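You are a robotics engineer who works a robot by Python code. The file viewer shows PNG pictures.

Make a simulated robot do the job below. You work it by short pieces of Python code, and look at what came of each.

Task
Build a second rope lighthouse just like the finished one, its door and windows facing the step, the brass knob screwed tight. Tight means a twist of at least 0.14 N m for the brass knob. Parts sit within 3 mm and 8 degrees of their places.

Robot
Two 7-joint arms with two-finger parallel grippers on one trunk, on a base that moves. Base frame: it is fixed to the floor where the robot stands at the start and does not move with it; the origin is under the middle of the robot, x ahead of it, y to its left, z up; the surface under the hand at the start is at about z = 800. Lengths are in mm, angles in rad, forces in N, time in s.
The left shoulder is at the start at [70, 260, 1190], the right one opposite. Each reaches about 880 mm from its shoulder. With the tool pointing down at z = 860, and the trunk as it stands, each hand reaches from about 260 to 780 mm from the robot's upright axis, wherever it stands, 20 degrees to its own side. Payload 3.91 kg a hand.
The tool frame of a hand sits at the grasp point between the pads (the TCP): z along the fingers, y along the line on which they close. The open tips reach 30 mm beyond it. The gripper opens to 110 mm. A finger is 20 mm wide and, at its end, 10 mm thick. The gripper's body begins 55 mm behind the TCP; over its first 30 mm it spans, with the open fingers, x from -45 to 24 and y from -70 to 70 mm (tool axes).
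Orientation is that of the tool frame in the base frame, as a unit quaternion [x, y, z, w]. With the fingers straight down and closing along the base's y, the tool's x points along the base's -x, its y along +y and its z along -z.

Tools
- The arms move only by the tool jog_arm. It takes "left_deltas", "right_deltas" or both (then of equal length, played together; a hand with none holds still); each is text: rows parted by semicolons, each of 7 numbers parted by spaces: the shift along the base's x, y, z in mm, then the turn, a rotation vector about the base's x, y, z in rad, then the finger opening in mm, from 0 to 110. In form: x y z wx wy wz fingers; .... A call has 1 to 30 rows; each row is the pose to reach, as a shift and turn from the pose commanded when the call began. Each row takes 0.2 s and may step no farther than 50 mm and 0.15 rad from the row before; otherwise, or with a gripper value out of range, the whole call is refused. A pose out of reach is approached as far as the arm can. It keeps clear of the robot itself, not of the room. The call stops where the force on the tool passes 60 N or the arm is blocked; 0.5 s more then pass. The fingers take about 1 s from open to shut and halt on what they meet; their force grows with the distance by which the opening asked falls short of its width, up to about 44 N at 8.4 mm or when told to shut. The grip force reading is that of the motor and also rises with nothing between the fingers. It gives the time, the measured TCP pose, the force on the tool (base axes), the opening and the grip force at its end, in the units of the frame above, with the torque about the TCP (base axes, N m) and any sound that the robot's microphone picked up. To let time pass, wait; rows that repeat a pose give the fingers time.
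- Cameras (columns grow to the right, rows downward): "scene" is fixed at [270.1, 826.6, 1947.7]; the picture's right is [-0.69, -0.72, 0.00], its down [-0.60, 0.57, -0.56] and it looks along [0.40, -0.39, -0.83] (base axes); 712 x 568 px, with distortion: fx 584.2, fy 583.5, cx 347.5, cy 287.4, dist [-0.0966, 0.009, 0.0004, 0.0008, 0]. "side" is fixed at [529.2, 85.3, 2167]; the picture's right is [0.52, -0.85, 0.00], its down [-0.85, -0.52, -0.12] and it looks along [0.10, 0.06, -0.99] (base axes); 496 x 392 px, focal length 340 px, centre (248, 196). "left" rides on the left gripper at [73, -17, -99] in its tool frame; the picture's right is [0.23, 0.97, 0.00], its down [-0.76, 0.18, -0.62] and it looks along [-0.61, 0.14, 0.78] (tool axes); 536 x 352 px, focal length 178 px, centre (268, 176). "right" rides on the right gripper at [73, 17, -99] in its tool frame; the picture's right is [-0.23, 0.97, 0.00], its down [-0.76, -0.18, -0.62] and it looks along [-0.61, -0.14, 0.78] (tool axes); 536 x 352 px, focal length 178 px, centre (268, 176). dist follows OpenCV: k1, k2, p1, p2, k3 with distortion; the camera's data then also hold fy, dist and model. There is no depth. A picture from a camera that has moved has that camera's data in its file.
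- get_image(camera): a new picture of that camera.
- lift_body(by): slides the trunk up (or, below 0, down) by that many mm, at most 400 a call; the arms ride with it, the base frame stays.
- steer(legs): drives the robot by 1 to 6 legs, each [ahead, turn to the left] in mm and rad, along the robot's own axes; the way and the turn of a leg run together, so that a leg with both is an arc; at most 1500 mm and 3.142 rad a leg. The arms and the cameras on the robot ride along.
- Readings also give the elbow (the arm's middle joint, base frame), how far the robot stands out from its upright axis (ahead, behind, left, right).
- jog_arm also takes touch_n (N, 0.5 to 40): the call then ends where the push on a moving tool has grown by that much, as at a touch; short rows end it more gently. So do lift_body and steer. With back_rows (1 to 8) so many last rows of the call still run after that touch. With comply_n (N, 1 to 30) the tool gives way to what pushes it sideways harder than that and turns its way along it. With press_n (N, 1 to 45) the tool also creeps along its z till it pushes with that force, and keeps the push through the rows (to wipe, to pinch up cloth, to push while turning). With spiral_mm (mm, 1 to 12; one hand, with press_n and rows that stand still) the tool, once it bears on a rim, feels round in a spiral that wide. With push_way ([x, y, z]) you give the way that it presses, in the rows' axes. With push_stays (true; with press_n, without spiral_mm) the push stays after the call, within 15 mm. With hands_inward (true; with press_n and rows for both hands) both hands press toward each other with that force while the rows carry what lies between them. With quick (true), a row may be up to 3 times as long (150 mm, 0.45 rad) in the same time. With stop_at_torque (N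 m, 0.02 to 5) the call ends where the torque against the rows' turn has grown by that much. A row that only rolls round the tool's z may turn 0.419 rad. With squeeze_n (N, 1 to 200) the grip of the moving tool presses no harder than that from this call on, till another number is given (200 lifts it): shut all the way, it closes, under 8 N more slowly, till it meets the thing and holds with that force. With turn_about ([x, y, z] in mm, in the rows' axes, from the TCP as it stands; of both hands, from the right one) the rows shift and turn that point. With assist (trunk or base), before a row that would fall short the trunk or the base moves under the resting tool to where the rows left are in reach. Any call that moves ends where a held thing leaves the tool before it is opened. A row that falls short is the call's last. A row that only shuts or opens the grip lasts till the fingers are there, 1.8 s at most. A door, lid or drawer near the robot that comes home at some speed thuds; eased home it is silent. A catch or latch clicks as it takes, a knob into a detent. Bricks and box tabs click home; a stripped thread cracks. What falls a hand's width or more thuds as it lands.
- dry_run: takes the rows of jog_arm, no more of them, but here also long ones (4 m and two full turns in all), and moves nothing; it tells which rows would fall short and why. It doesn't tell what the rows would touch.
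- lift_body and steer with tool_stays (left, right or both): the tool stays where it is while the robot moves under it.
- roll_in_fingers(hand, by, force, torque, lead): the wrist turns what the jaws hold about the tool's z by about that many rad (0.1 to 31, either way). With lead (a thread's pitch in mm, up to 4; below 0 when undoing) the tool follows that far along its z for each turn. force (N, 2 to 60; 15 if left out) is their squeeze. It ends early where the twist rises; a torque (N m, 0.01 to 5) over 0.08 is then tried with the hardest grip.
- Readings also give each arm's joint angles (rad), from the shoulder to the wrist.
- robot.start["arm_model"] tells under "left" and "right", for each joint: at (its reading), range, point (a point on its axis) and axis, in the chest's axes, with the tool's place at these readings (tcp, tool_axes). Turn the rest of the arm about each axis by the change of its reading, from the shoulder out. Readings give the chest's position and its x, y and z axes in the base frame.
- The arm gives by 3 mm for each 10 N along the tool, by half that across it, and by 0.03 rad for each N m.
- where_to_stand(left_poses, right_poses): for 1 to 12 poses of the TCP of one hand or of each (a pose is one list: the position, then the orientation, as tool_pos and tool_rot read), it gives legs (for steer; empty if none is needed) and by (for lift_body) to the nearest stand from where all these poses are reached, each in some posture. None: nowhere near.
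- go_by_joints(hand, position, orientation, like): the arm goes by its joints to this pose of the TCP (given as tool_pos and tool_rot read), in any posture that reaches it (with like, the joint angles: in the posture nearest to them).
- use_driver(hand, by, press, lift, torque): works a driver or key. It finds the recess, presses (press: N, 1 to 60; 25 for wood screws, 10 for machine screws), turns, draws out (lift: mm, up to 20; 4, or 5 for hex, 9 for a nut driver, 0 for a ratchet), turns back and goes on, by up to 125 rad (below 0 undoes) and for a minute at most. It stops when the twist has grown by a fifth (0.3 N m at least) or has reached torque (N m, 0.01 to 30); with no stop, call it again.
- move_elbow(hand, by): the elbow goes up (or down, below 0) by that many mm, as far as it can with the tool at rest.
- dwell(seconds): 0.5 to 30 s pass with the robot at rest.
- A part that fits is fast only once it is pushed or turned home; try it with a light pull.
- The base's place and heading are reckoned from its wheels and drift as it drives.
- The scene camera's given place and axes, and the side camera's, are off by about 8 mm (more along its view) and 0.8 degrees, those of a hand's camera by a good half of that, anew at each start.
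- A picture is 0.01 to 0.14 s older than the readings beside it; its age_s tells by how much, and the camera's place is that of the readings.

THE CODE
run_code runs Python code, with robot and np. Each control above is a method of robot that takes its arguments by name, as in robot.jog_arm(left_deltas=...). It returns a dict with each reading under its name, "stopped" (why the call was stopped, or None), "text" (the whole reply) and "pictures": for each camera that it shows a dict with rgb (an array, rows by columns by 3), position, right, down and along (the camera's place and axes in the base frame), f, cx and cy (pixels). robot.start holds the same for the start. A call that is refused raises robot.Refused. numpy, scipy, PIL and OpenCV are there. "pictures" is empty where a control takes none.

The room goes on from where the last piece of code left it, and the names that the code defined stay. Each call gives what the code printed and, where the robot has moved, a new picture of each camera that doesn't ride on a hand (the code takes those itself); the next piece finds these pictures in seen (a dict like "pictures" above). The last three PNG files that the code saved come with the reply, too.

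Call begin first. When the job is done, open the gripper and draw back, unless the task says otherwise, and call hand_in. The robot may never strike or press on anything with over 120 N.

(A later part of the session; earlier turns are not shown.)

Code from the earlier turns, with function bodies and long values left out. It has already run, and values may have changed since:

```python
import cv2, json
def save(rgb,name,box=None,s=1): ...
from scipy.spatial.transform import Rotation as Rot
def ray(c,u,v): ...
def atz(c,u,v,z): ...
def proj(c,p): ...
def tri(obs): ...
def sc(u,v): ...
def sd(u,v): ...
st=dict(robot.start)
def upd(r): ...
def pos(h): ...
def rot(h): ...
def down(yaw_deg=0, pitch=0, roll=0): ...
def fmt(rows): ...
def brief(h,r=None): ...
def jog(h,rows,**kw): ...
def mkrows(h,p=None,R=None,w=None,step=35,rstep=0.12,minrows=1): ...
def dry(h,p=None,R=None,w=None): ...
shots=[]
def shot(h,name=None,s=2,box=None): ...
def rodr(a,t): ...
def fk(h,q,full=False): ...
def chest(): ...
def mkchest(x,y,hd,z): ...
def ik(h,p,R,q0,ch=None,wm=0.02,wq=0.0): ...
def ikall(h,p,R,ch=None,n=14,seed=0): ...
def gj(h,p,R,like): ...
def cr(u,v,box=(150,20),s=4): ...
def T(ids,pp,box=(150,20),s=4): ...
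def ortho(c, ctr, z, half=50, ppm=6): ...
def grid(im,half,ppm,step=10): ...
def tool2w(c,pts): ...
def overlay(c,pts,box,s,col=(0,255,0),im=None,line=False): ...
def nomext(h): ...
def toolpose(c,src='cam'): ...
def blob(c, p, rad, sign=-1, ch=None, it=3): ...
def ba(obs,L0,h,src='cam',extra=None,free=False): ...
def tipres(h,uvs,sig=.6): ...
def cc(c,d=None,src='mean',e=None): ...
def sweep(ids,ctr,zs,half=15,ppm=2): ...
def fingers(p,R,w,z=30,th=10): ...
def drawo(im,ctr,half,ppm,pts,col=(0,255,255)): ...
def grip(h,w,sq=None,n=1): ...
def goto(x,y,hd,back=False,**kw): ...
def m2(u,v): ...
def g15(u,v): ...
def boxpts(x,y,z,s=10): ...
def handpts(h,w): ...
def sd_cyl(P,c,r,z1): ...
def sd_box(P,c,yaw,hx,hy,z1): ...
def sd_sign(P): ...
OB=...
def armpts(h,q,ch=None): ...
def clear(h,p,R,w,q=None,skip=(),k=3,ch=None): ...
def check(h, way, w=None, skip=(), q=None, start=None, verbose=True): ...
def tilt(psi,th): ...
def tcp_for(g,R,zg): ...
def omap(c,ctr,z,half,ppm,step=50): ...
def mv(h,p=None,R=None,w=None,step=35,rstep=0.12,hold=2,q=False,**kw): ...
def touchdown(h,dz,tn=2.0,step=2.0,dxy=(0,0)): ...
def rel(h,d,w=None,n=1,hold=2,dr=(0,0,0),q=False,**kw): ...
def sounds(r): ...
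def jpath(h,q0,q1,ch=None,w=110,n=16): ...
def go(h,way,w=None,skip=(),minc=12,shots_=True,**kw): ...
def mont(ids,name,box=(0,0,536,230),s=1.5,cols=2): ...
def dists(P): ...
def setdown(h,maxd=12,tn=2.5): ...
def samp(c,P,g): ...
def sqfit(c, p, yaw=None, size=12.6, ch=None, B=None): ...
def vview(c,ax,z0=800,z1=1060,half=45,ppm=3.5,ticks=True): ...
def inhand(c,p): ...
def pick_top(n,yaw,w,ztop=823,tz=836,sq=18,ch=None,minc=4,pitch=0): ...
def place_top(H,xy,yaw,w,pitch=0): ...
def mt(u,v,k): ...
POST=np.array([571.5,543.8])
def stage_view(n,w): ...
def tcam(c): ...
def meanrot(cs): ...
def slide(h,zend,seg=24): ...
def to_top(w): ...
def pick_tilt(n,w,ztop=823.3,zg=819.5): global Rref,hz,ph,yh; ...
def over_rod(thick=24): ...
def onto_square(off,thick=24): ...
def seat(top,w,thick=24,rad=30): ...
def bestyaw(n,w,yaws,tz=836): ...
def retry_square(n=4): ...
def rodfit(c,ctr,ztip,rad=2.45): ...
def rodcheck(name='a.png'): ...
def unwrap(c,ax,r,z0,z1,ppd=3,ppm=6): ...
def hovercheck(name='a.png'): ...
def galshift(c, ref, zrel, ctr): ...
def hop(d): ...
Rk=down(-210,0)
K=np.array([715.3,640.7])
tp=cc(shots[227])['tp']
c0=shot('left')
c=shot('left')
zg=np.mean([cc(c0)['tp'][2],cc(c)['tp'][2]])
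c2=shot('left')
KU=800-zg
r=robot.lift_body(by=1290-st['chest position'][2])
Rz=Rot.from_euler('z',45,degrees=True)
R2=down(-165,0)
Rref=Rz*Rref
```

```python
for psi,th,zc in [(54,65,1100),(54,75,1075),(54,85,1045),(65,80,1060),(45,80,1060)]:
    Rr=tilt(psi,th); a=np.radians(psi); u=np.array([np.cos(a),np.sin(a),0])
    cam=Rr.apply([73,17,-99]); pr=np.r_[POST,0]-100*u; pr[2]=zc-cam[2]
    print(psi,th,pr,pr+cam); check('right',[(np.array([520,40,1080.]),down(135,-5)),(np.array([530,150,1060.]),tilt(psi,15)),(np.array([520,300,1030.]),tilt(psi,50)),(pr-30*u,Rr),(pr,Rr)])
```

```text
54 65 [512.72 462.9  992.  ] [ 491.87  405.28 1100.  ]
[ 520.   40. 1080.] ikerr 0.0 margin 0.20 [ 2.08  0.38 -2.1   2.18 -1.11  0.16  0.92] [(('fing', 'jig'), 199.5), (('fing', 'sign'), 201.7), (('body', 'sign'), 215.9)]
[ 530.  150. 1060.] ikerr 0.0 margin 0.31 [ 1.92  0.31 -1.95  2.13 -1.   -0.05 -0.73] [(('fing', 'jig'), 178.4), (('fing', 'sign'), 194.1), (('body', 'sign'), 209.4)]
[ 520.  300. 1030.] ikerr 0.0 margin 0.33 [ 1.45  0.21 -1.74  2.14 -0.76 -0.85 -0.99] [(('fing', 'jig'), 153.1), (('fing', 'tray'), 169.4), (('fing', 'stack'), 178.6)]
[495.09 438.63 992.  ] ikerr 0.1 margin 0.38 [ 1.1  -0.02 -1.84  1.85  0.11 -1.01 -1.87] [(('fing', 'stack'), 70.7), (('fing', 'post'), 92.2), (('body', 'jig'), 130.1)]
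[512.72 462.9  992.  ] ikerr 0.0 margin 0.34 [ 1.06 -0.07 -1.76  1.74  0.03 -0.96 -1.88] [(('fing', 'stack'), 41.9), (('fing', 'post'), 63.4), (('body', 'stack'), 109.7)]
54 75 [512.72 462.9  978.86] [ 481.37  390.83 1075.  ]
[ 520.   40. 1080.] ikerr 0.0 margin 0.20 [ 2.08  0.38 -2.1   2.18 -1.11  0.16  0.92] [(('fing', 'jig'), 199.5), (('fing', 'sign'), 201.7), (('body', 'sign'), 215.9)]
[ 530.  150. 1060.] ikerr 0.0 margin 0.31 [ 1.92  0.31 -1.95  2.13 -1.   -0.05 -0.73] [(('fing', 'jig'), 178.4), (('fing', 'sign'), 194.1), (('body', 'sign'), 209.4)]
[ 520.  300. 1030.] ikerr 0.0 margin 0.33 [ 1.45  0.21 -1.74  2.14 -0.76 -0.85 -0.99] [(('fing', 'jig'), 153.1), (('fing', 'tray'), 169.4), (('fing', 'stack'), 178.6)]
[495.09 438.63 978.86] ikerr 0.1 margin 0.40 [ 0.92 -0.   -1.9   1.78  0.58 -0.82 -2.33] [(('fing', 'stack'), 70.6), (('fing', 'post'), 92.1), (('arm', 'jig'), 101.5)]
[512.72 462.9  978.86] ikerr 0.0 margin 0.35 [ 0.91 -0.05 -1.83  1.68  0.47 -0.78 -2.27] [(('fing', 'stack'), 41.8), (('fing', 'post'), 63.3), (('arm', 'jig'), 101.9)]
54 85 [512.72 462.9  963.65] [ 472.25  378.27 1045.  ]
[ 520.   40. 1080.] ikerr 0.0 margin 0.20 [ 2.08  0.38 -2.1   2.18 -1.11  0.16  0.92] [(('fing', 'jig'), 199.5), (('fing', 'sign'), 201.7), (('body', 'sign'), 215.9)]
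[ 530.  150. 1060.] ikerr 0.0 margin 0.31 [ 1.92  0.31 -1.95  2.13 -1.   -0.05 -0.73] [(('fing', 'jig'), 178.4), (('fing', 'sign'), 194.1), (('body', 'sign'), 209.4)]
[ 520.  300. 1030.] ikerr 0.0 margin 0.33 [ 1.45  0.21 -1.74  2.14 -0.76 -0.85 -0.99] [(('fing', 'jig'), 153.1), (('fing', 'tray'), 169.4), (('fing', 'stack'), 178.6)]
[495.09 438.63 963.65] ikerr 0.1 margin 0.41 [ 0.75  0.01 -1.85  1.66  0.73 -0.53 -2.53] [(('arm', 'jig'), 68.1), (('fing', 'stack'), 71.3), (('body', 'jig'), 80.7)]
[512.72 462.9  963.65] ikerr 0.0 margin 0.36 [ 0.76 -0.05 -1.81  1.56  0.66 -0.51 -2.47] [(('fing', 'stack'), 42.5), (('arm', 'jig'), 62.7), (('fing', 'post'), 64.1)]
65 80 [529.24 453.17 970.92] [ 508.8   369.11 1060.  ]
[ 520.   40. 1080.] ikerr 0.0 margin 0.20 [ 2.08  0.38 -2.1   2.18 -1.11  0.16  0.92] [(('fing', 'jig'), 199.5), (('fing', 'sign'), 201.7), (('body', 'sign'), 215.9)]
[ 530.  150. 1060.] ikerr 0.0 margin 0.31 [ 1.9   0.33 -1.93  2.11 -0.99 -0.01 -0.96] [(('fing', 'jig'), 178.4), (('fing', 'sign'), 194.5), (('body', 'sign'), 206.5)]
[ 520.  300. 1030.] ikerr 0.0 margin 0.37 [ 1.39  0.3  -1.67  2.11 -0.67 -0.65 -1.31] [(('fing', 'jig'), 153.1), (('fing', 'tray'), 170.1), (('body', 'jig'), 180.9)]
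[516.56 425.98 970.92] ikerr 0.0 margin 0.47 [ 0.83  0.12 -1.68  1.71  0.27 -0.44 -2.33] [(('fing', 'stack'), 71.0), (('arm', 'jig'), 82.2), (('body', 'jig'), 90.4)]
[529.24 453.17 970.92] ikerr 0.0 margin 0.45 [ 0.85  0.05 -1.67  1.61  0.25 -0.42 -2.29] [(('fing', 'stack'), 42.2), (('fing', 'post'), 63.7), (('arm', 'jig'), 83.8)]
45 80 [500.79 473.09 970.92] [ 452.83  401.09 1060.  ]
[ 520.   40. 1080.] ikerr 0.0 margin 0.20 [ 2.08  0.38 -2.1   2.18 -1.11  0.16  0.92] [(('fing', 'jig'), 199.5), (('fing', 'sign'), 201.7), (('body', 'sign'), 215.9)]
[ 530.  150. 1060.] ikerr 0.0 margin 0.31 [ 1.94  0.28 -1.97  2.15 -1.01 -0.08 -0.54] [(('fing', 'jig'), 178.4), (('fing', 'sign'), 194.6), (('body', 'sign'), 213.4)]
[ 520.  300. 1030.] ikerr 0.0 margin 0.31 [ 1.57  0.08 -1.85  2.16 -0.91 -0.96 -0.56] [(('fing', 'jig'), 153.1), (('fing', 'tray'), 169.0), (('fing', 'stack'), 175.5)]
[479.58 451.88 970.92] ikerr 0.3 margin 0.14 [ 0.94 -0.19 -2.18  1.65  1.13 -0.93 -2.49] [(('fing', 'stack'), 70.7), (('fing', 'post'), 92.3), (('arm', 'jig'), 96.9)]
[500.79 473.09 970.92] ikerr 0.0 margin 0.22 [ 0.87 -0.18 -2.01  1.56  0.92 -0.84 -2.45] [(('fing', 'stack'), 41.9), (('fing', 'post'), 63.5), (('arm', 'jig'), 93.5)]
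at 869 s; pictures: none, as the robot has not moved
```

```python
psi,th,zc=62,88,1055
Rr=tilt(psi,th); a=np.radians(psi); u=np.array([np.cos(a),np.sin(a),0])
cam=Rr.apply([73,17,-99]); pr=np.r_[POST,0]-100*u; pr[2]=zc-cam[2]; print(pr,pr+cam)
go('right',[(np.array([520,40,1080.]),down(135,-5)),(np.array([530,150,1060.]),tilt(psi,15)),(np.array([520,300,1030.]),tilt(psi,50))],w=50,shots_=False)
go('right',[(pr-50*u+[0,0,10],Rr)],w=50,shots_=False,minc=25)
c=shot('right','a.png',2); brief('left')
```

```text
[524.55 455.51 978.59] [ 494.31  362.42 1055.  ]
[ 520.   40. 1080.] ikerr 0.0 margin 0.20 [ 2.08  0.38 -2.1   2.18 -1.11  0.16  0.92] [(('fing', 'jig'), 199.5), (('fing', 'sign'), 201.7), (('body', 'sign'), 215.9)]
[ 530.  150. 1060.] ikerr 0.0 margin 0.31 [ 1.9   0.33 -1.93  2.12 -0.99 -0.02 -0.9 ] [(('fing', 'jig'), 178.4), (('fing', 'sign'), 194.4), (('body', 'sign'), 207.0)]
[ 520.  300. 1030.] ikerr 0.0 margin 0.36 [ 1.4   0.28 -1.68  2.12 -0.68 -0.71 -1.23] [(('fing', 'jig'), 153.1), (('fing', 'tray'), 169.9), (('body', 'jig'), 180.9)]
right t 871.9 pos [ 521.    39.6 1080.8] ypr [135.04   5.18   0.22] F [0.3, 0.0, -0.5] T [0.0, 0.01, -0.03] w 49.6 g 0.2 stop None 
right t 875.7 pos [ 528.4  150.2 1058.7] ypr [-117.97   14.99    0.03] F [0.6, 0.1, -0.1] T [0.0, 0.01, 0.0] w 49.6 g 0.0 stop None 
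right t 877.4 pos [ 519.1  300.4 1031.5] ypr [-118.07   49.65   -0.28] F [0.3, -0.2, -0.4] T [-0.02, -0.05, 0.04] w 49.6 g 0.0 stop None 
[1.545, 0.253, -1.866, 2.126, -0.529, -0.681, -1.171] [516.3, -103.1, 1268.9]
[501.08 411.36 988.59] ikerr 0.1 margin 0.42 [ 0.79  0.15 -1.76  1.77  0.53 -0.4  -2.45] [(('arm', 'jig'), 70.8), (('wrist', 'jig'), 89.4), (('fing', 'stack'), 91.4)]
right t 879.3 pos [501.  410.6 989.2] ypr [-115.95   88.07    2.  ] F [-0.1, -0.8, -0.6] T [-0.02, 0.0, 0.02] w 49.6 g 0.1 stop None 
[0.881, 0.129, -1.883, 1.77, 0.628, -0.422, -2.391] [429.0, -55.4, 1040.6]
shot 232 right
left t 879.3 pos [ 568.5  542.8 1107.8] ypr [-165.41   -0.21   -0.14] F [-0.3, -1.1, -0.8] T [0.01, -0.04, -0.02] w 21.2 g 13.3 stop None
at 879 s; pictures: scene, side, a.png
```

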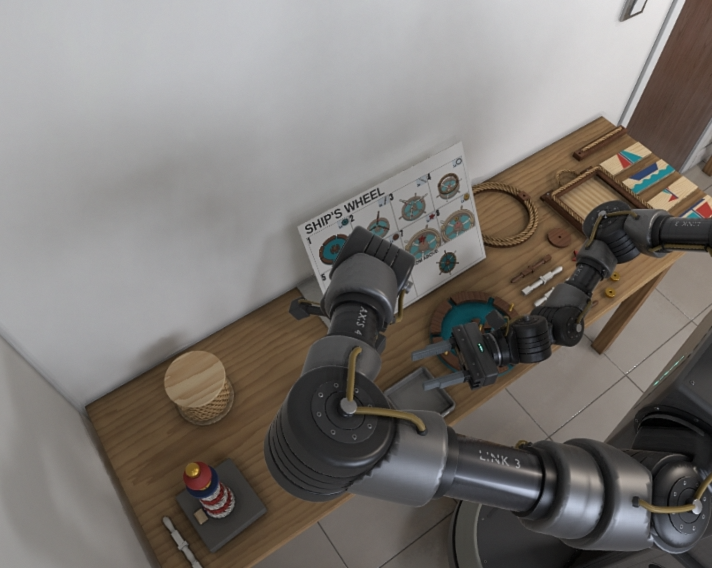

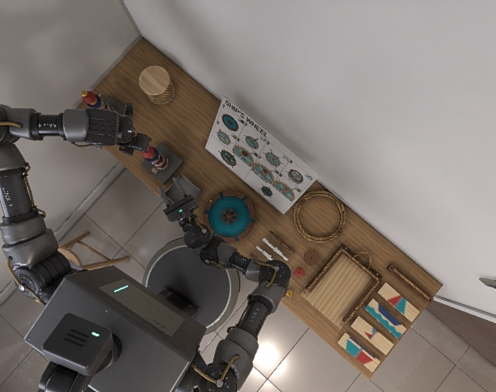

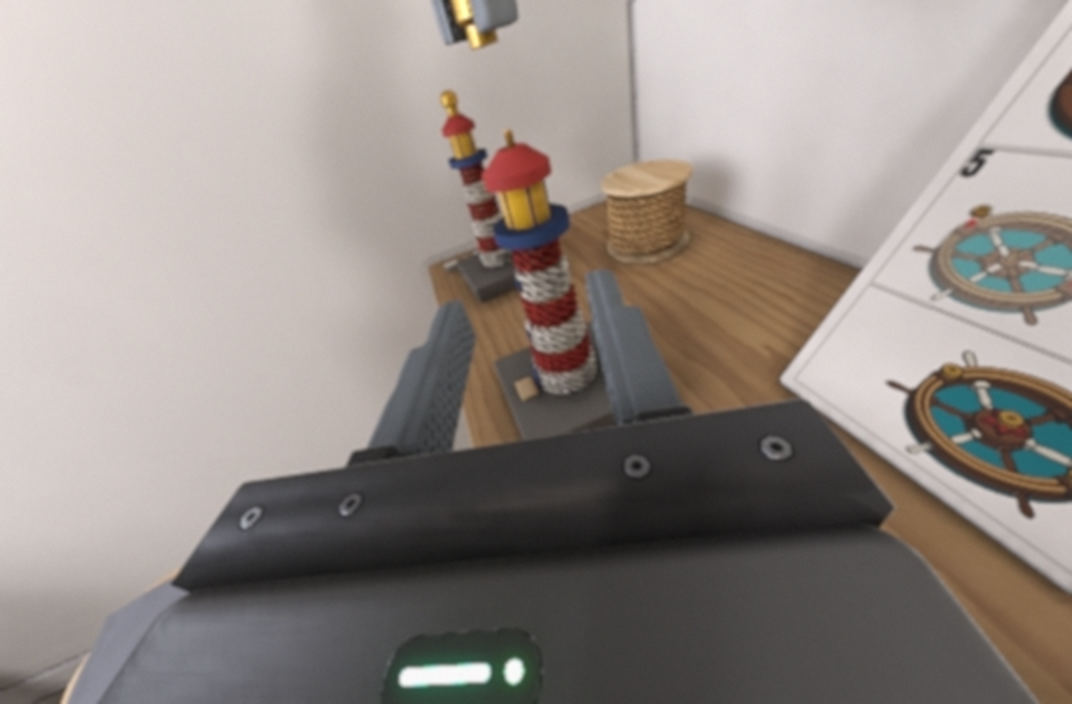

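```python
go('right',[(pr+[-6,3,-10],Rr)],w=50,shots_=False,minc=25)
zt=1032.3-KU; print(zt)
mv('left',np.r_[POST,zt+18],R2,step=8)
rel('left',[0,0,0],hold=3)
cr=shot('right','a.png',2); cl=shot('left')
def lview(cl,zs=(1032.3,1024,1013),half=25,ppm=9):
    z=cc(cl)['tp'][2]; return np.hstack([grid(ortho(tcam(cl),[0,0],zz-z,half,ppm),half,ppm,5) for zz in zs])
save(vview(cc(cr),POST,990,1080,40,9),'b.png'); save(lview(cl),'c.png'); print(cc(cl)['tp'])
```

```text
[518.55 458.51 968.59] ikerr 0.0 margin 0.41 [ 0.84  0.01 -1.83  1.55  0.56 -0.35 -2.34] [(('fing', 'stack'), 41.9), (('arm', 'jig'), 51.1), (('fing', 'post'), 63.2)]
right t 880.4 pos [521.1 458.1 968.7] ypr [-120.16   88.15   -2.22] F [0.4, -0.5, 0.6] T [-0.02, -0.01, 0.0] w 49.6 g 0.1 stop None 
[0.859, 0.003, -1.857, 1.548, 0.578, -0.354, -2.318] [424.4, -5.4, 1032.8]
1066.045856368156
left t 881.6 pos [ 574.9  544.9 1081.8] ypr [-164.94   -0.06    0.45] F [0.4, -1.1, -0.1] T [-0.01, -0.02, 0.01] w 21.2 g 12.7 stop None 
left [ 575.   544.9 1081.6] F [0.2, 0.2, -0.1] mean [-0.02, 0.14, -0.69] T [-0.01, 0.03, 0.02] w 21.2 stop None []
shot 233 right
shot 234 left
[ 574.67  543.92 1081.17]
at 883 s; pictures: scene, side, a.png, b.png, c.png
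```

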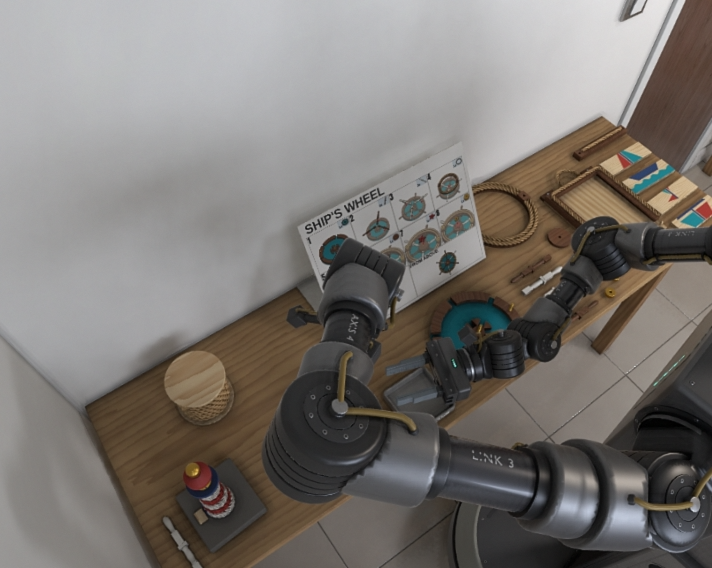

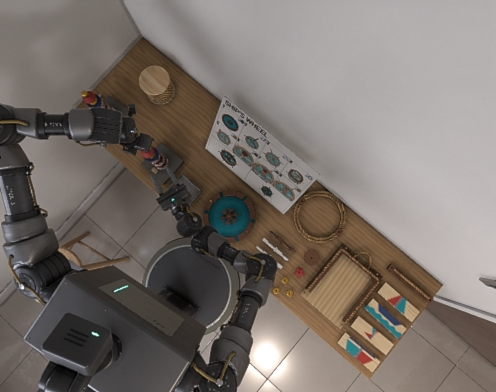

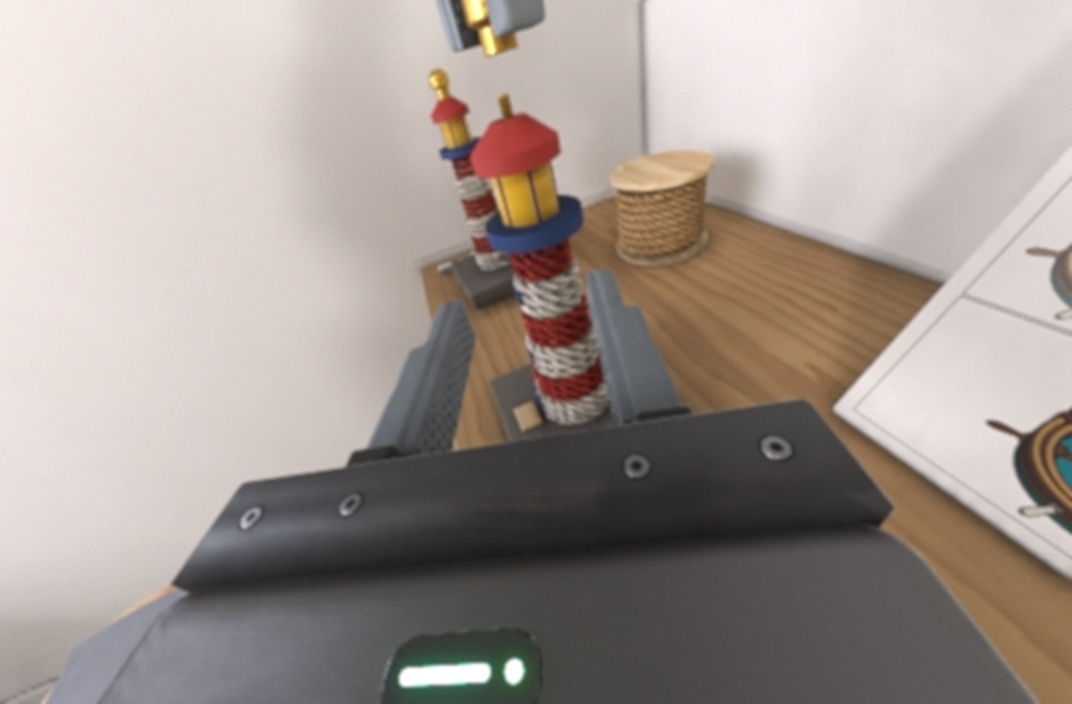

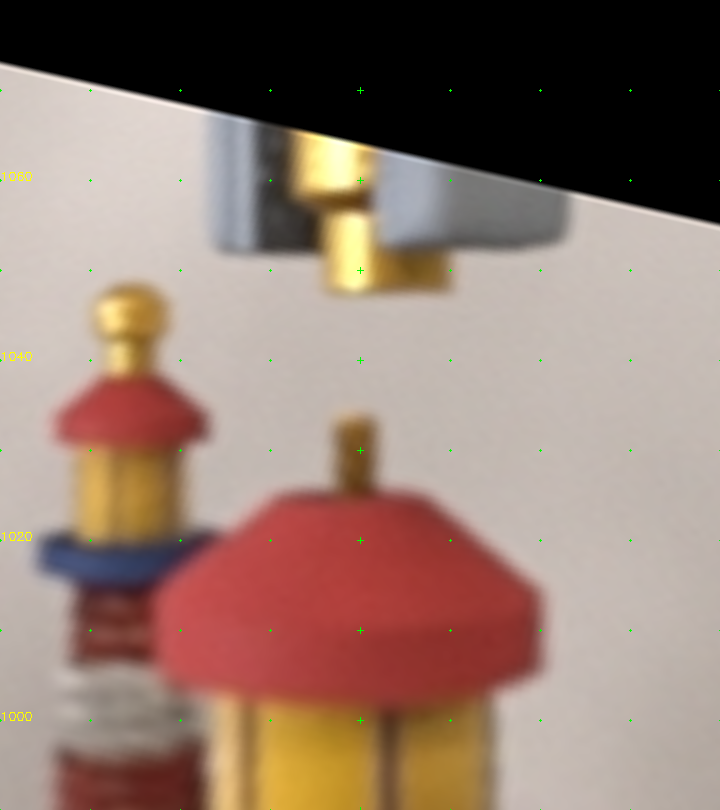

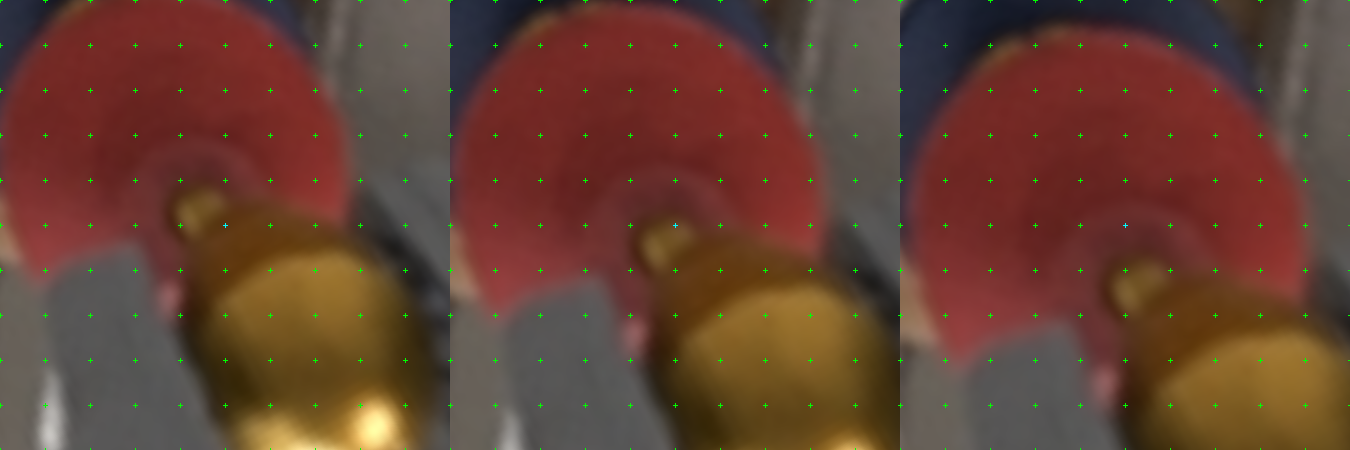

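```python
def sideu(cr,z0,z1,half=16):
    im=vview(cc(cr),POST,z0,z1,half,10,False).astype(float); y=(im[...,0]-im[...,2]).mean(0); 
    return y
def edges(y,half=16):
    bg=np.median(np.r_[y[:15],y[-15:]]); k=np.where(y>bg+.4*(np.percentile(y[y>bg+15],30)-bg))[0]
    return (k[0])/10-half,(k[-1]+1)/10-half
def side(name=None,gap=None):
    cr=shot('right'); zu=pos('left')[2]+KU
    a=edges(sideu(cr,zu+.8,zu+2.5)); b=edges(sideu(cr,1026,1031))
    print('stem',np.round(a,2),'rod',np.round(b,2),'off %.2f'%((a[0]+a[1]-b[0]-b[1])/2))
    return cr
r=rel('left',[-3.7,-.1,0],n=2,hold=4); cs=[side()]; ls=[shot('left')]
for dy in (49,45,45):
    r=rel('left',[0,0,0],dr=(0,0,np.radians(dy)),n=7,hold=4); cs.append(side()); ls.append(shot('left')); print(cc(ls[-1])['tp'],st['left_joint angles'])
brief('left')
save(np.hstack([vview(cc(c),POST,1015,1065,20,9) for c in cs]),'a.png')
Rref=Rot.from_euler('z',139,degrees=True)*Rref
save(lview(ls[-1]),'b.png')
```

```text
left [ 570.6  543.9 1081.8] F [0.0, 0.2, -0.6] mean [-0.05, 0.07, -0.28] T [0.02, 0.02, 0.03] w 21.2 stop None []
shot 235 right
stem [-7.9  7.1] rod [-3.5  2.4] off 0.15
shot 236 left
left [ 570.3  543.4 1081.8] F [0.4, -0.6, -0.5] mean [0.08, 0.22, -0.33] T [-0.04, -0.01, -0.01] w 21.2 stop None []
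shot 237 right
stem [-8.1  6.1] rod [-3.5  2.8] off -0.65
shot 238 left
[ 570.39  543.87 1081.14] [2.047, 0.75, -2.103, 1.974, -1.253, 0.236, 0.733]
left [ 570.5  543.9 1081.8] F [0.5, 0.5, -0.7] mean [-0.06, -0.13, -0.78] T [-0.02, -0.02, -0.02] w 21.2 stop None []
shot 239 right
stem [-8.9  5.4] rod [-3.5  2.7] off -1.35
shot 240 left
[ 570.75  544.19 1081.87] [2.019, 0.759, -2.054, 1.97, -1.293, 0.225, 1.511]
left [ 570.3  544.4 1081.9] F [-0.8, 0.7, -0.2] mean [0.05, 0.09, -0.4] T [-0.04, 0.04, 0.01] w 21.2 stop None []
shot 241 right
stem [-10.8   4.4] rod [-3.7  2.4] off -2.55
shot 242 left
[ 570.43  544.39 1081.89] [2.042, 0.749, -2.091, 1.97, -1.272, 0.237, 2.302]
left t 890.7 pos [ 570.3  544.4 1081.9] ypr [-25.88   0.05   0.22] F [-0.8, 0.7, -0.2] T [-0.04, 0.04, 0.01] w 21.2 g 13.0 stop None
at 891 s; pictures: scene, side, a.png, b.png
```

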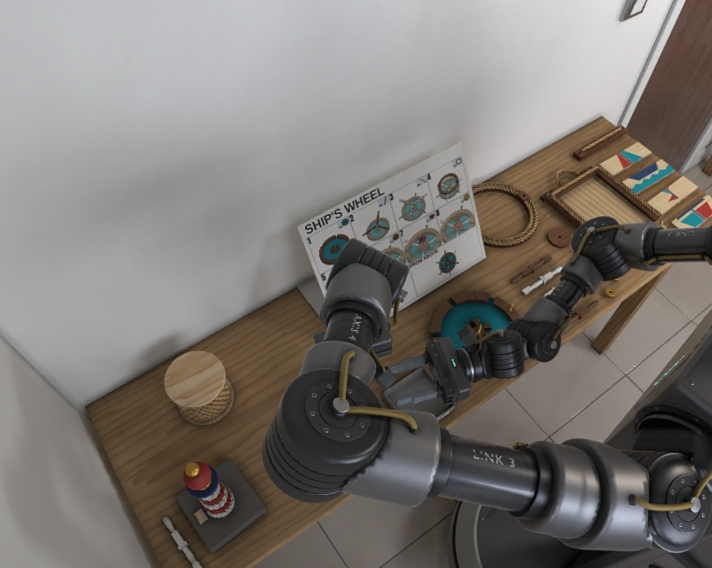

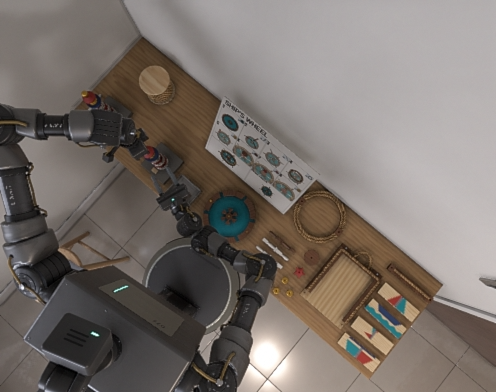

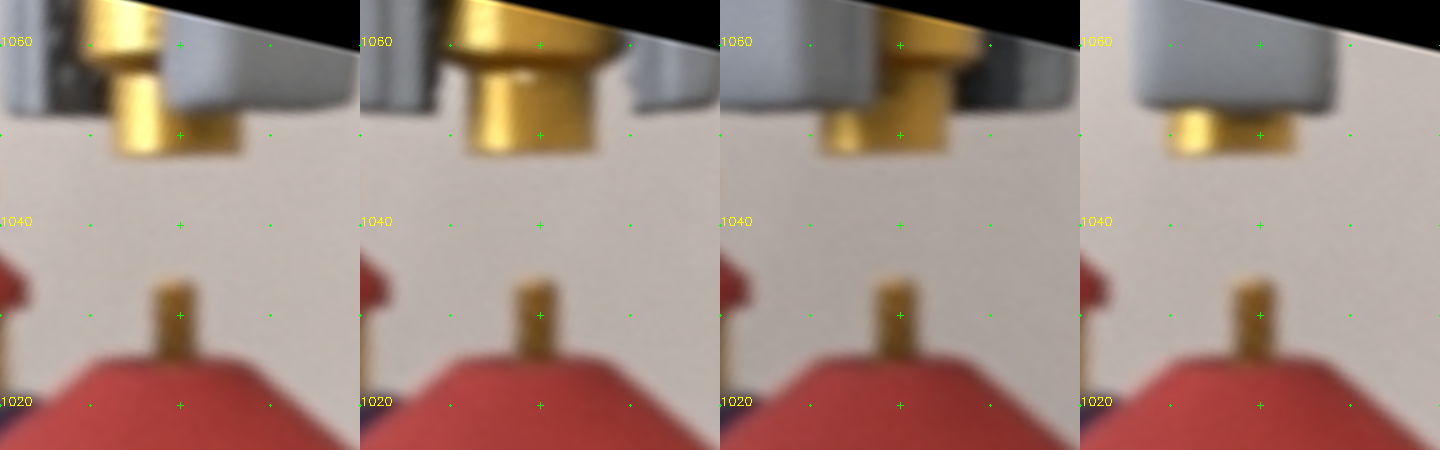

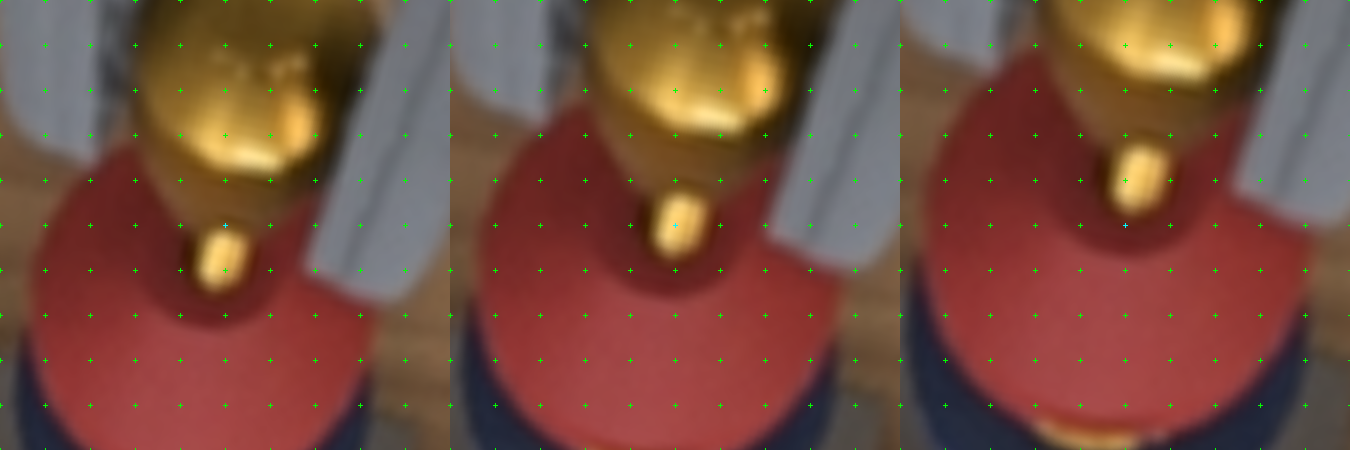

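```python
r=rel('left',[2.3,-.7,-10],n=5,hold=4,touch_n=4); cr=side(); cl=shot('left'); print(cc(cl)['tp'])
def lv(cl,half=25,ppm=9):
    z=cc(cl)['tp'][2]; t=tcam(cl); 
    return vview(t,[-.9,.44],1000-z,1065-z,half,ppm,False)
im=lv(cl); cv2.line(im,(225,0),(225,600),(0,255,0),1)
a=vview(cc(cr),POST,1000,1065,25,9)
save(np.hstack([a,im[:a.shape[0]]]),'a.png'); save(lview(cl),'b.png')
```

```text
left [ 573.   542.6 1072.1] F [0.3, 0.0, -0.6] mean [-0.1, 0.0, -0.66] T [-0.05, 0.01, -0.03] w 21.2 stop None []
shot 243 right
stem [-7.2  8. ] rod [-3.7  2.4] off 1.05
shot 244 left
[ 573.71  542.66 1071.52]
at 893 s; pictures: scene, side, a.png, b.png
```

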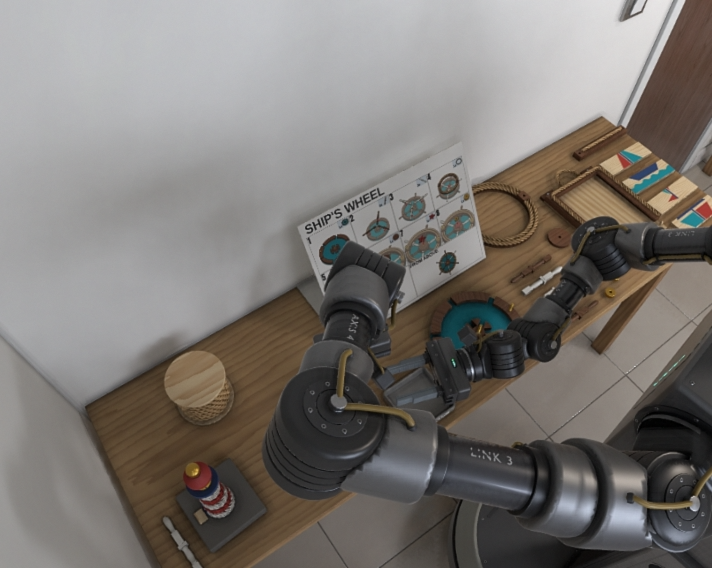

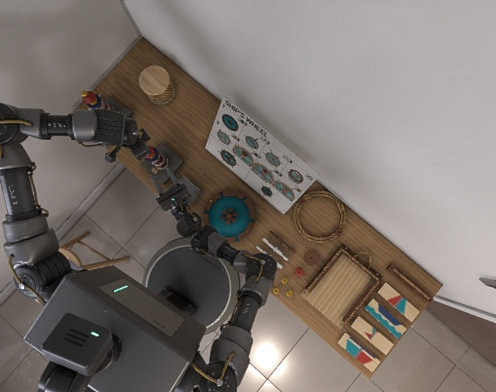

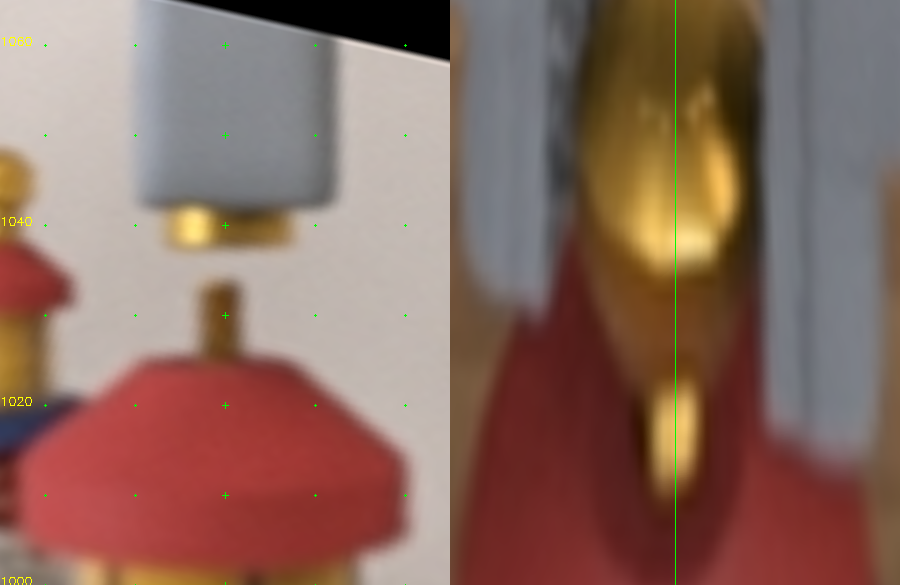

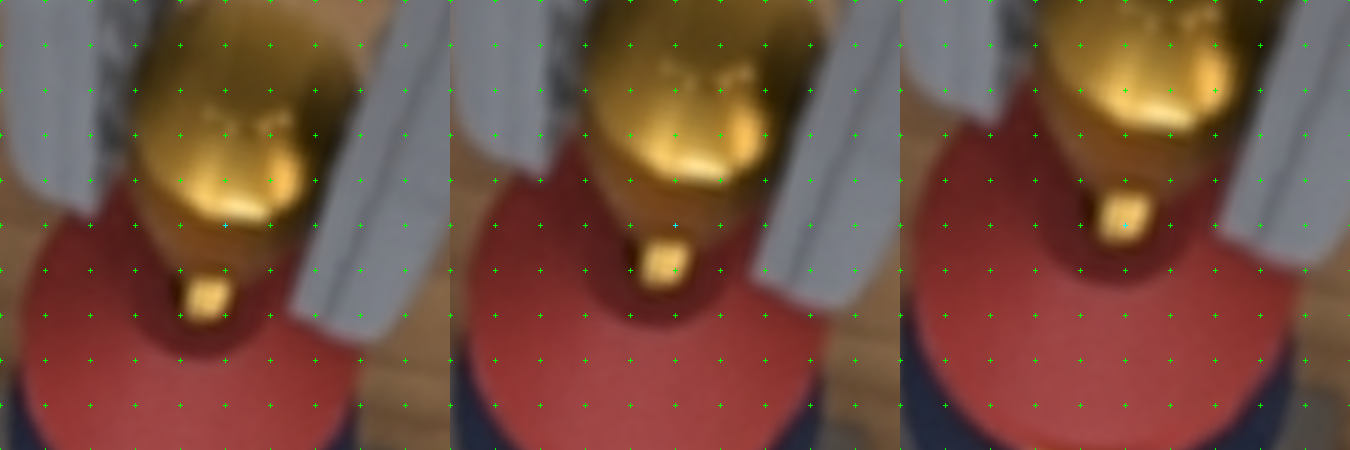

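```python
def both(name='a.png'):
    cr=side(); cl=shot('left'); print(cc(cl)['tp'])
    im=lv(cl); cv2.line(im,(225,0),(225,600),(0,255,0),1)
    a=vview(cc(cr),POST,1000,1065,25,9)
    save(np.hstack([a,im[:a.shape[0]]]),name)
r=rel('left',[-.9,.44,-1.5],n=2,hold=4,touch_n=4); both()
```

```text
left [ 572.2  543.1 1071.2] F [0.0, 0.2, -1.3] mean [-0.04, 0.03, -0.76] T [-0.01, -0.01, -0.03] w 21.2 stop None []
shot 245 right
stem [-9.   6.2] rod [-3.5  2.4] off -0.85
shot 246 left
[ 571.71  543.84 1070.73]
at 894 s; pictures: scene, side, a.png
```

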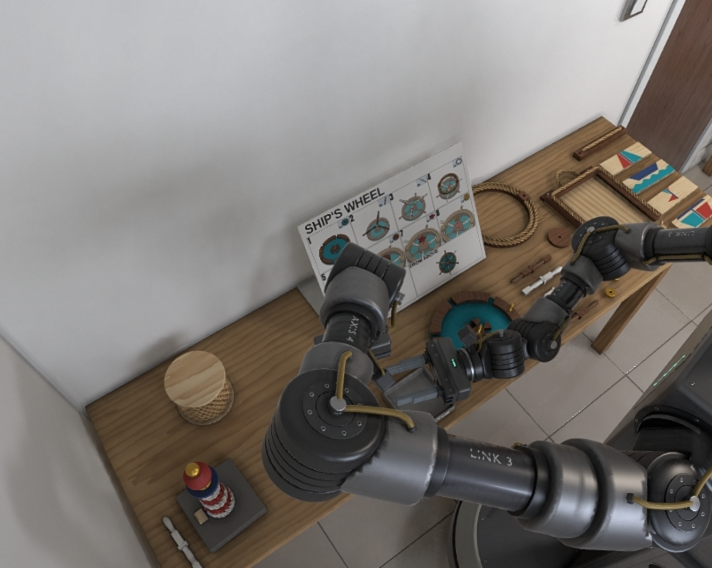

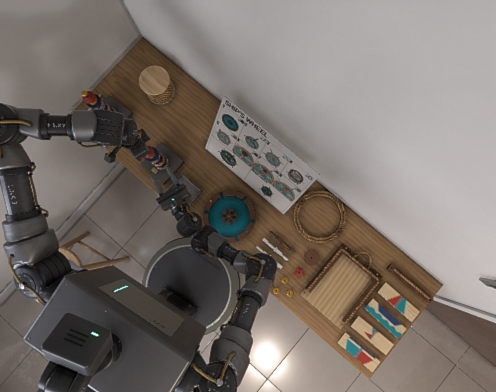

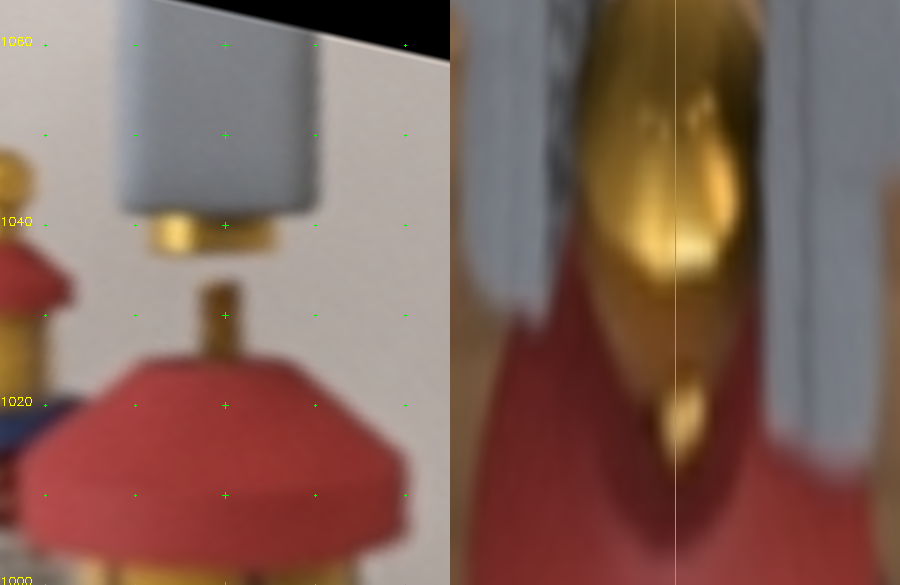

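```python
r=rel('left',[.4,-.45,-1.0],n=2,hold=4,touch_n=4); both()
```

```text
left [ 572.3  543.7 1070.9] F [0.0, 0.7, -0.7] mean [0.17, 0.1, -0.61] T [-0.05, -0.02, 0.01] w 21.2 stop None []
shot 247 right
stem [-8.3  7.2] rod [-3.4  2.2] off 0.05
shot 248 left
[ 572.22  543.34 1069.98]
at 896 s; pictures: scene, side, a.png
```

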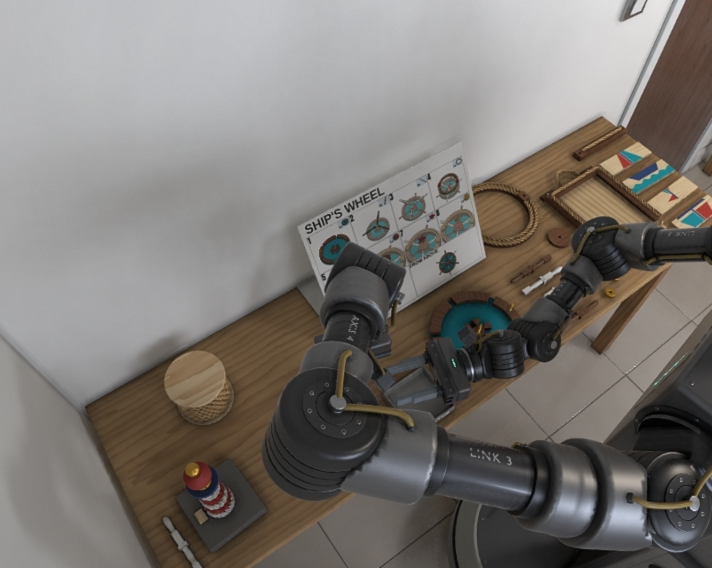

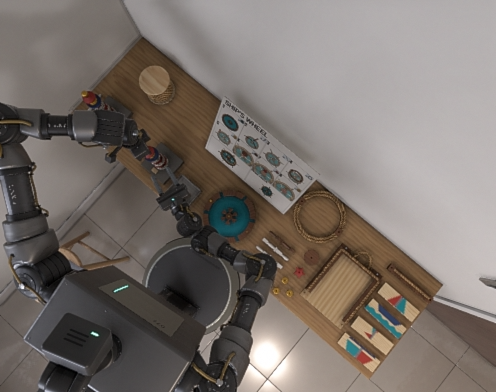

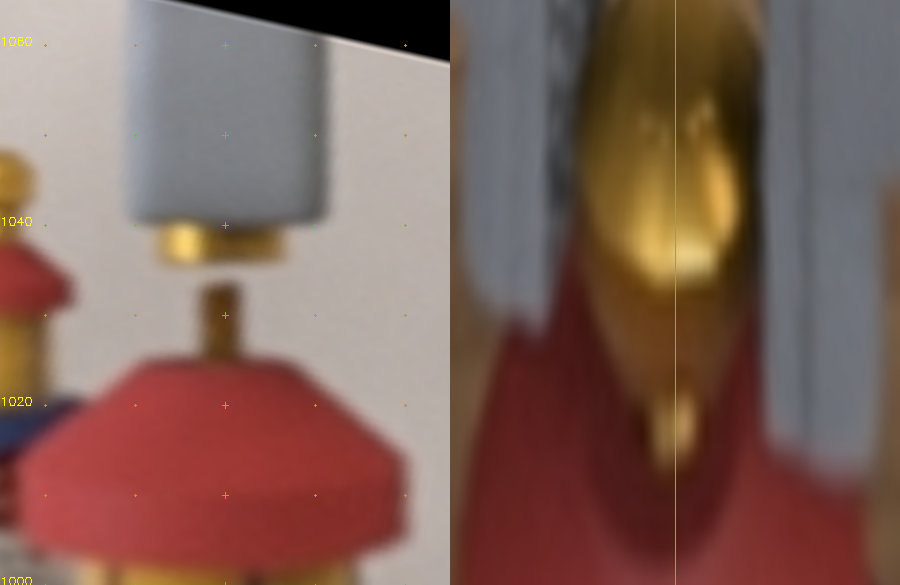

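```python
r=touchdown('left',9,2.5,0.75); r=rel('left',[0,0,0],hold=4)
print('underside',pos('left')[2]+KU)
def sv(name='a.png',c=None):
    cr=shot('right'); cl=shot('left'); print(cc(cl)['tp'])
    a=vview(cc(cr),POST,1000,1060,28,9); b=cv2.resize(cl['rgb'][90:200,215:325],(a.shape[0],a.shape[0]),interpolation=cv2.INTER_CUBIC)
    save(np.hstack([a,b]),name); return cr,cl
sv()
```

```text
left t 898.1 pos [ 572.4  543.3 1063.5] ypr [-25.88  -0.01   0.47] F [1.5, 1.0, -2.8] T [-0.02, 0.01, 0.02] w 21.2 g 13.0 stop stopped in row 11 (left hand): the force on the tool changed by as much as was asked; the commanded pose now lies on the row's line, as far along as the tool got 
left [ 572.4  543.3 1063.5] F [1.1, 1.7, -1.1] mean [1.07, 1.21, -1.63] T [-0.01, -0.01, 0.0] w 21.2 stop None []
underside 1029.7541436318438
shot 249 right
shot 250 left
[ 572.02  543.04 1062.75]
at 899 s; pictures: scene, side, a.png
```

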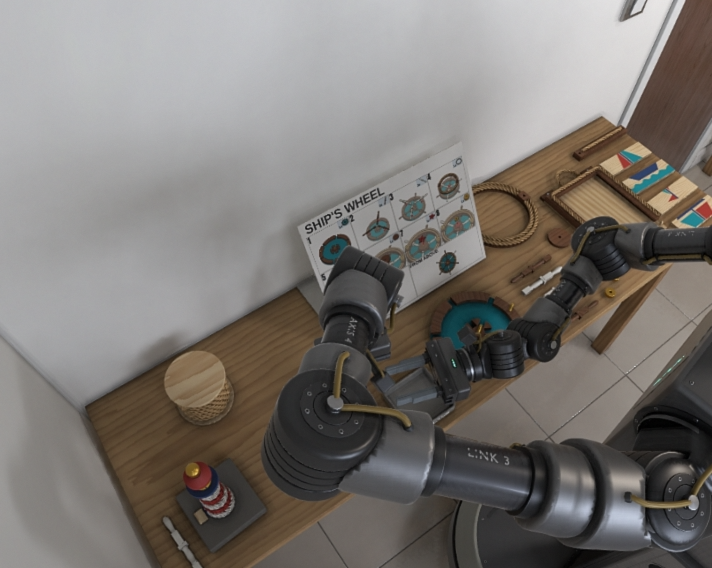

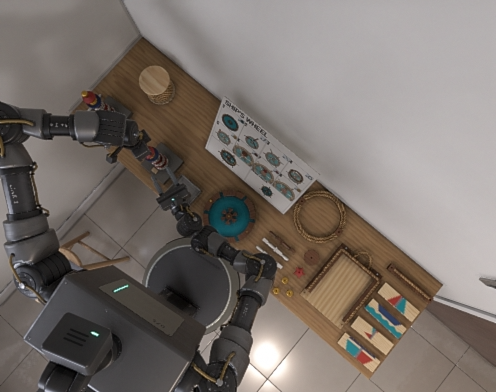

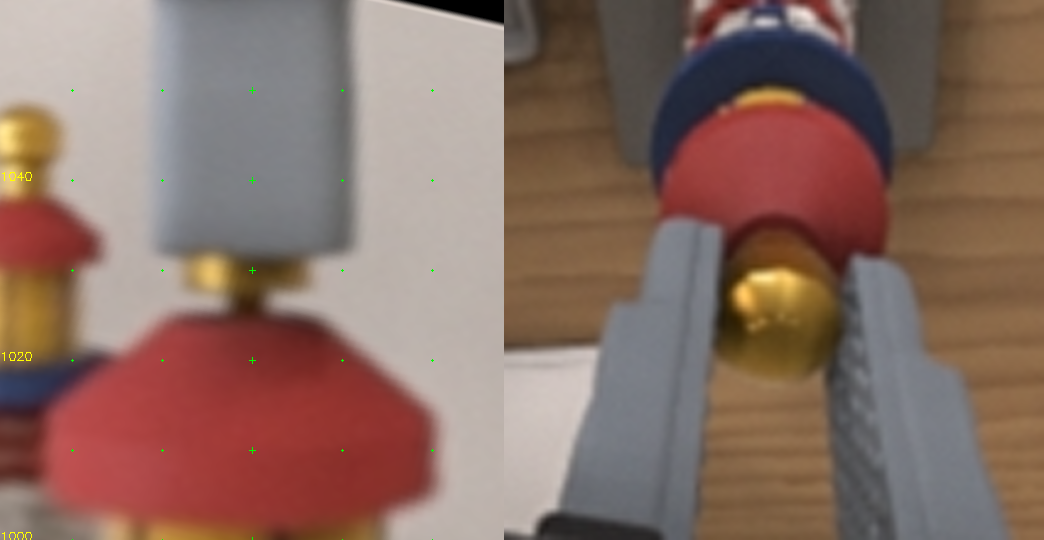

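```python
def turnk(ang,n,press=3,tq=0.1,ecc=1.0,dz=0,hold=3,dxy=(0,0)):
    e=rot('left').apply([ecc,0,0]); e[2]=0
    rows=[[dxy[0]*i/n,dxy[1]*i/n,dz*i/n,0,0,ang*i/n,0] for i in range(1,n+1)]; rows+= [rows[-1]]*hold
    kw=dict(stop_at_torque=tq)
    if ecc: kw['turn_about']=[float(v) for v in e]
    if press: kw['press_n']=press
    r=jog('left',rows,**kw)
    print(pos('left'),'q7',st['left_joint angles'][6],'mean',r.get('left_mean force'),'T',st['left_wrist_torque'],'w',st['left_width'],'stop',r['stopped'],sounds(r))
    return r
r=turnk(-1.2,8); print(r['text'])
sv()
```

```text
[ 570.4  543.3 1062.7] q7 1.103 mean [1.57, 2.73, 2.68] T [-0.03, -0.06, 0.02] w 21.2 stop None []
time: 901.7
left_tool_pos: [570.4, 543.3, 1062.7]
left_tool_rot: [0.735, 0.678, 0.002, 0.003]
left_force: [2.6, 1.7, 1.0]
left_mean force: [1.57, 2.73, 2.68]
left_wrist_torque: [-0.03, -0.06, 0.02]
left_width: 21.2
left_grasp_force: 13.8
left_joint angles: [2.007, 0.745, -2.114, 1.969, -1.229, 0.197, 1.103]
left_elbow: [431.1, 725.2, 1397.6]
right_tool_pos: [519.7, 458.4, 968.6]
right_tool_rot: [0.617, 0.371, 0.595, -0.358]
right_force: [1.2, 0.4, 0.1]
right_mean force: [0.08, 0.13, -0.09]
right_wrist_torque: [0.01, 0.02, -0.02]
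right_width: 49.6
right_grasp_force: 0.0
right_joint angles: [0.859, 0.003, -1.857, 1.548, 0.578, -0.354, -2.318]
right_elbow: [425.7, -5.0, 1034.0]
left joints allow a turn about the tool's z of: [4.189, -1.92]
trunk travel left (down, up): [-797.0, 143.0]
robot x, y, heading: [78.9, 228.9, -0.012]
stands out: [546.0, 284.0, 576.0, 323.0]
chest position: [77.2, 230.5, 1286.9]
chest axes: [[0.9999, -0.0149, -0.0002], [0.0149, 0.9999, -0.0004], [0.0002, 0.0004, 1.0]]
shot 251 right
shot 252 left
[ 570.96  542.9  1062.74]
at 902 s; pictures: scene, side, a.png
```

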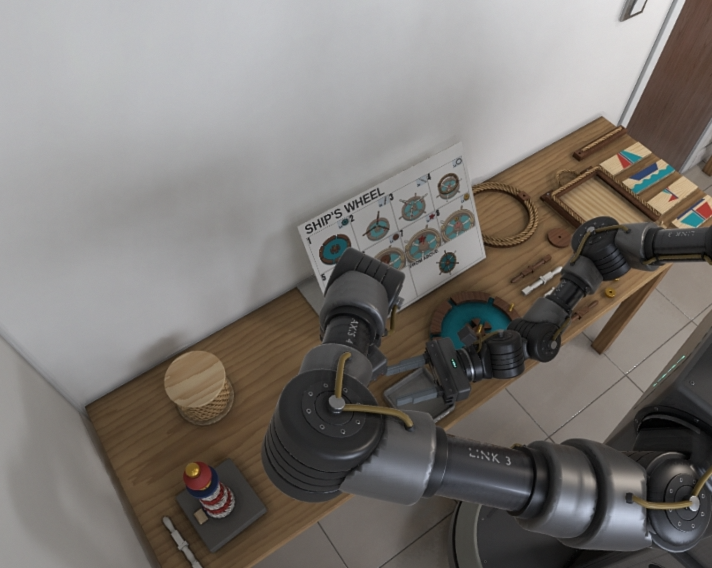

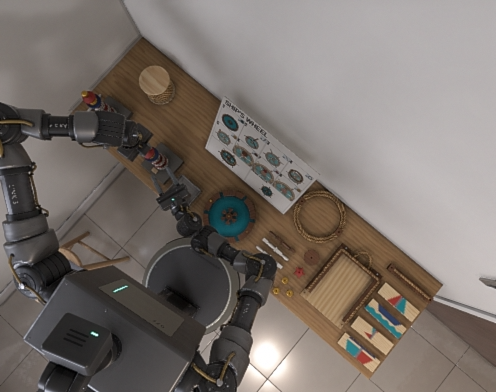

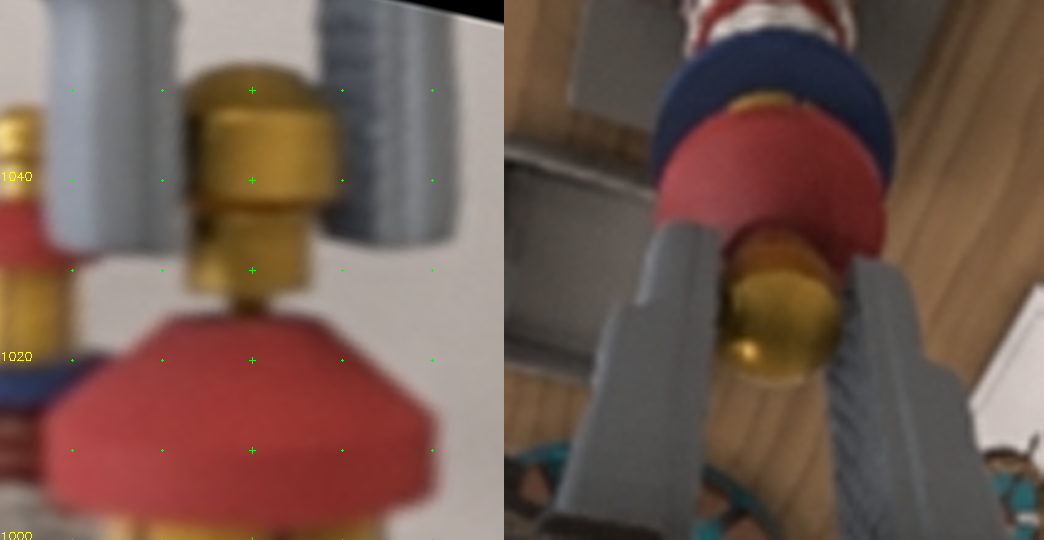

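```python
F=np.array(r['left_mean force'])
cs=[shots[249],shots[251]]
for k in range(3):
    r=turnk(-1.15,8,dxy=F[:2]*.15); F=np.array(r.get('left_mean force') or st['left_force']); cs.append(shot('right'))
    if r['stopped'] or np.hypot(*F[:2])>7: break
save(np.hstack([vview(cc(c),POST,1012,1058,14,10) for c in cs]),'a.png'); c=shot('left','b.png',2)
```

```text
[ 569.5  543.7 1062.1] q7 -0.051 mean [-1.19, 1.42, 2.52] T [-0.03, 0.02, 0.01] w 21.1 stop None []
shot 253 right
[ 570.9  545.5 1062.2] q7 -1.203 mean [-0.41, 2.46, 2.26] T [0.03, 0.05, 0.01] w 21.1 stop None []
shot 254 right
[ 572.6  546.  1061.9] q7 -2.342 mean [1.71, 1.27, 2.53] T [0.03, -0.02, -0.03] w 21.0 stop None []
shot 255 right
shot 256 left
at 909 s; pictures: scene, side, a.png, b.png
```

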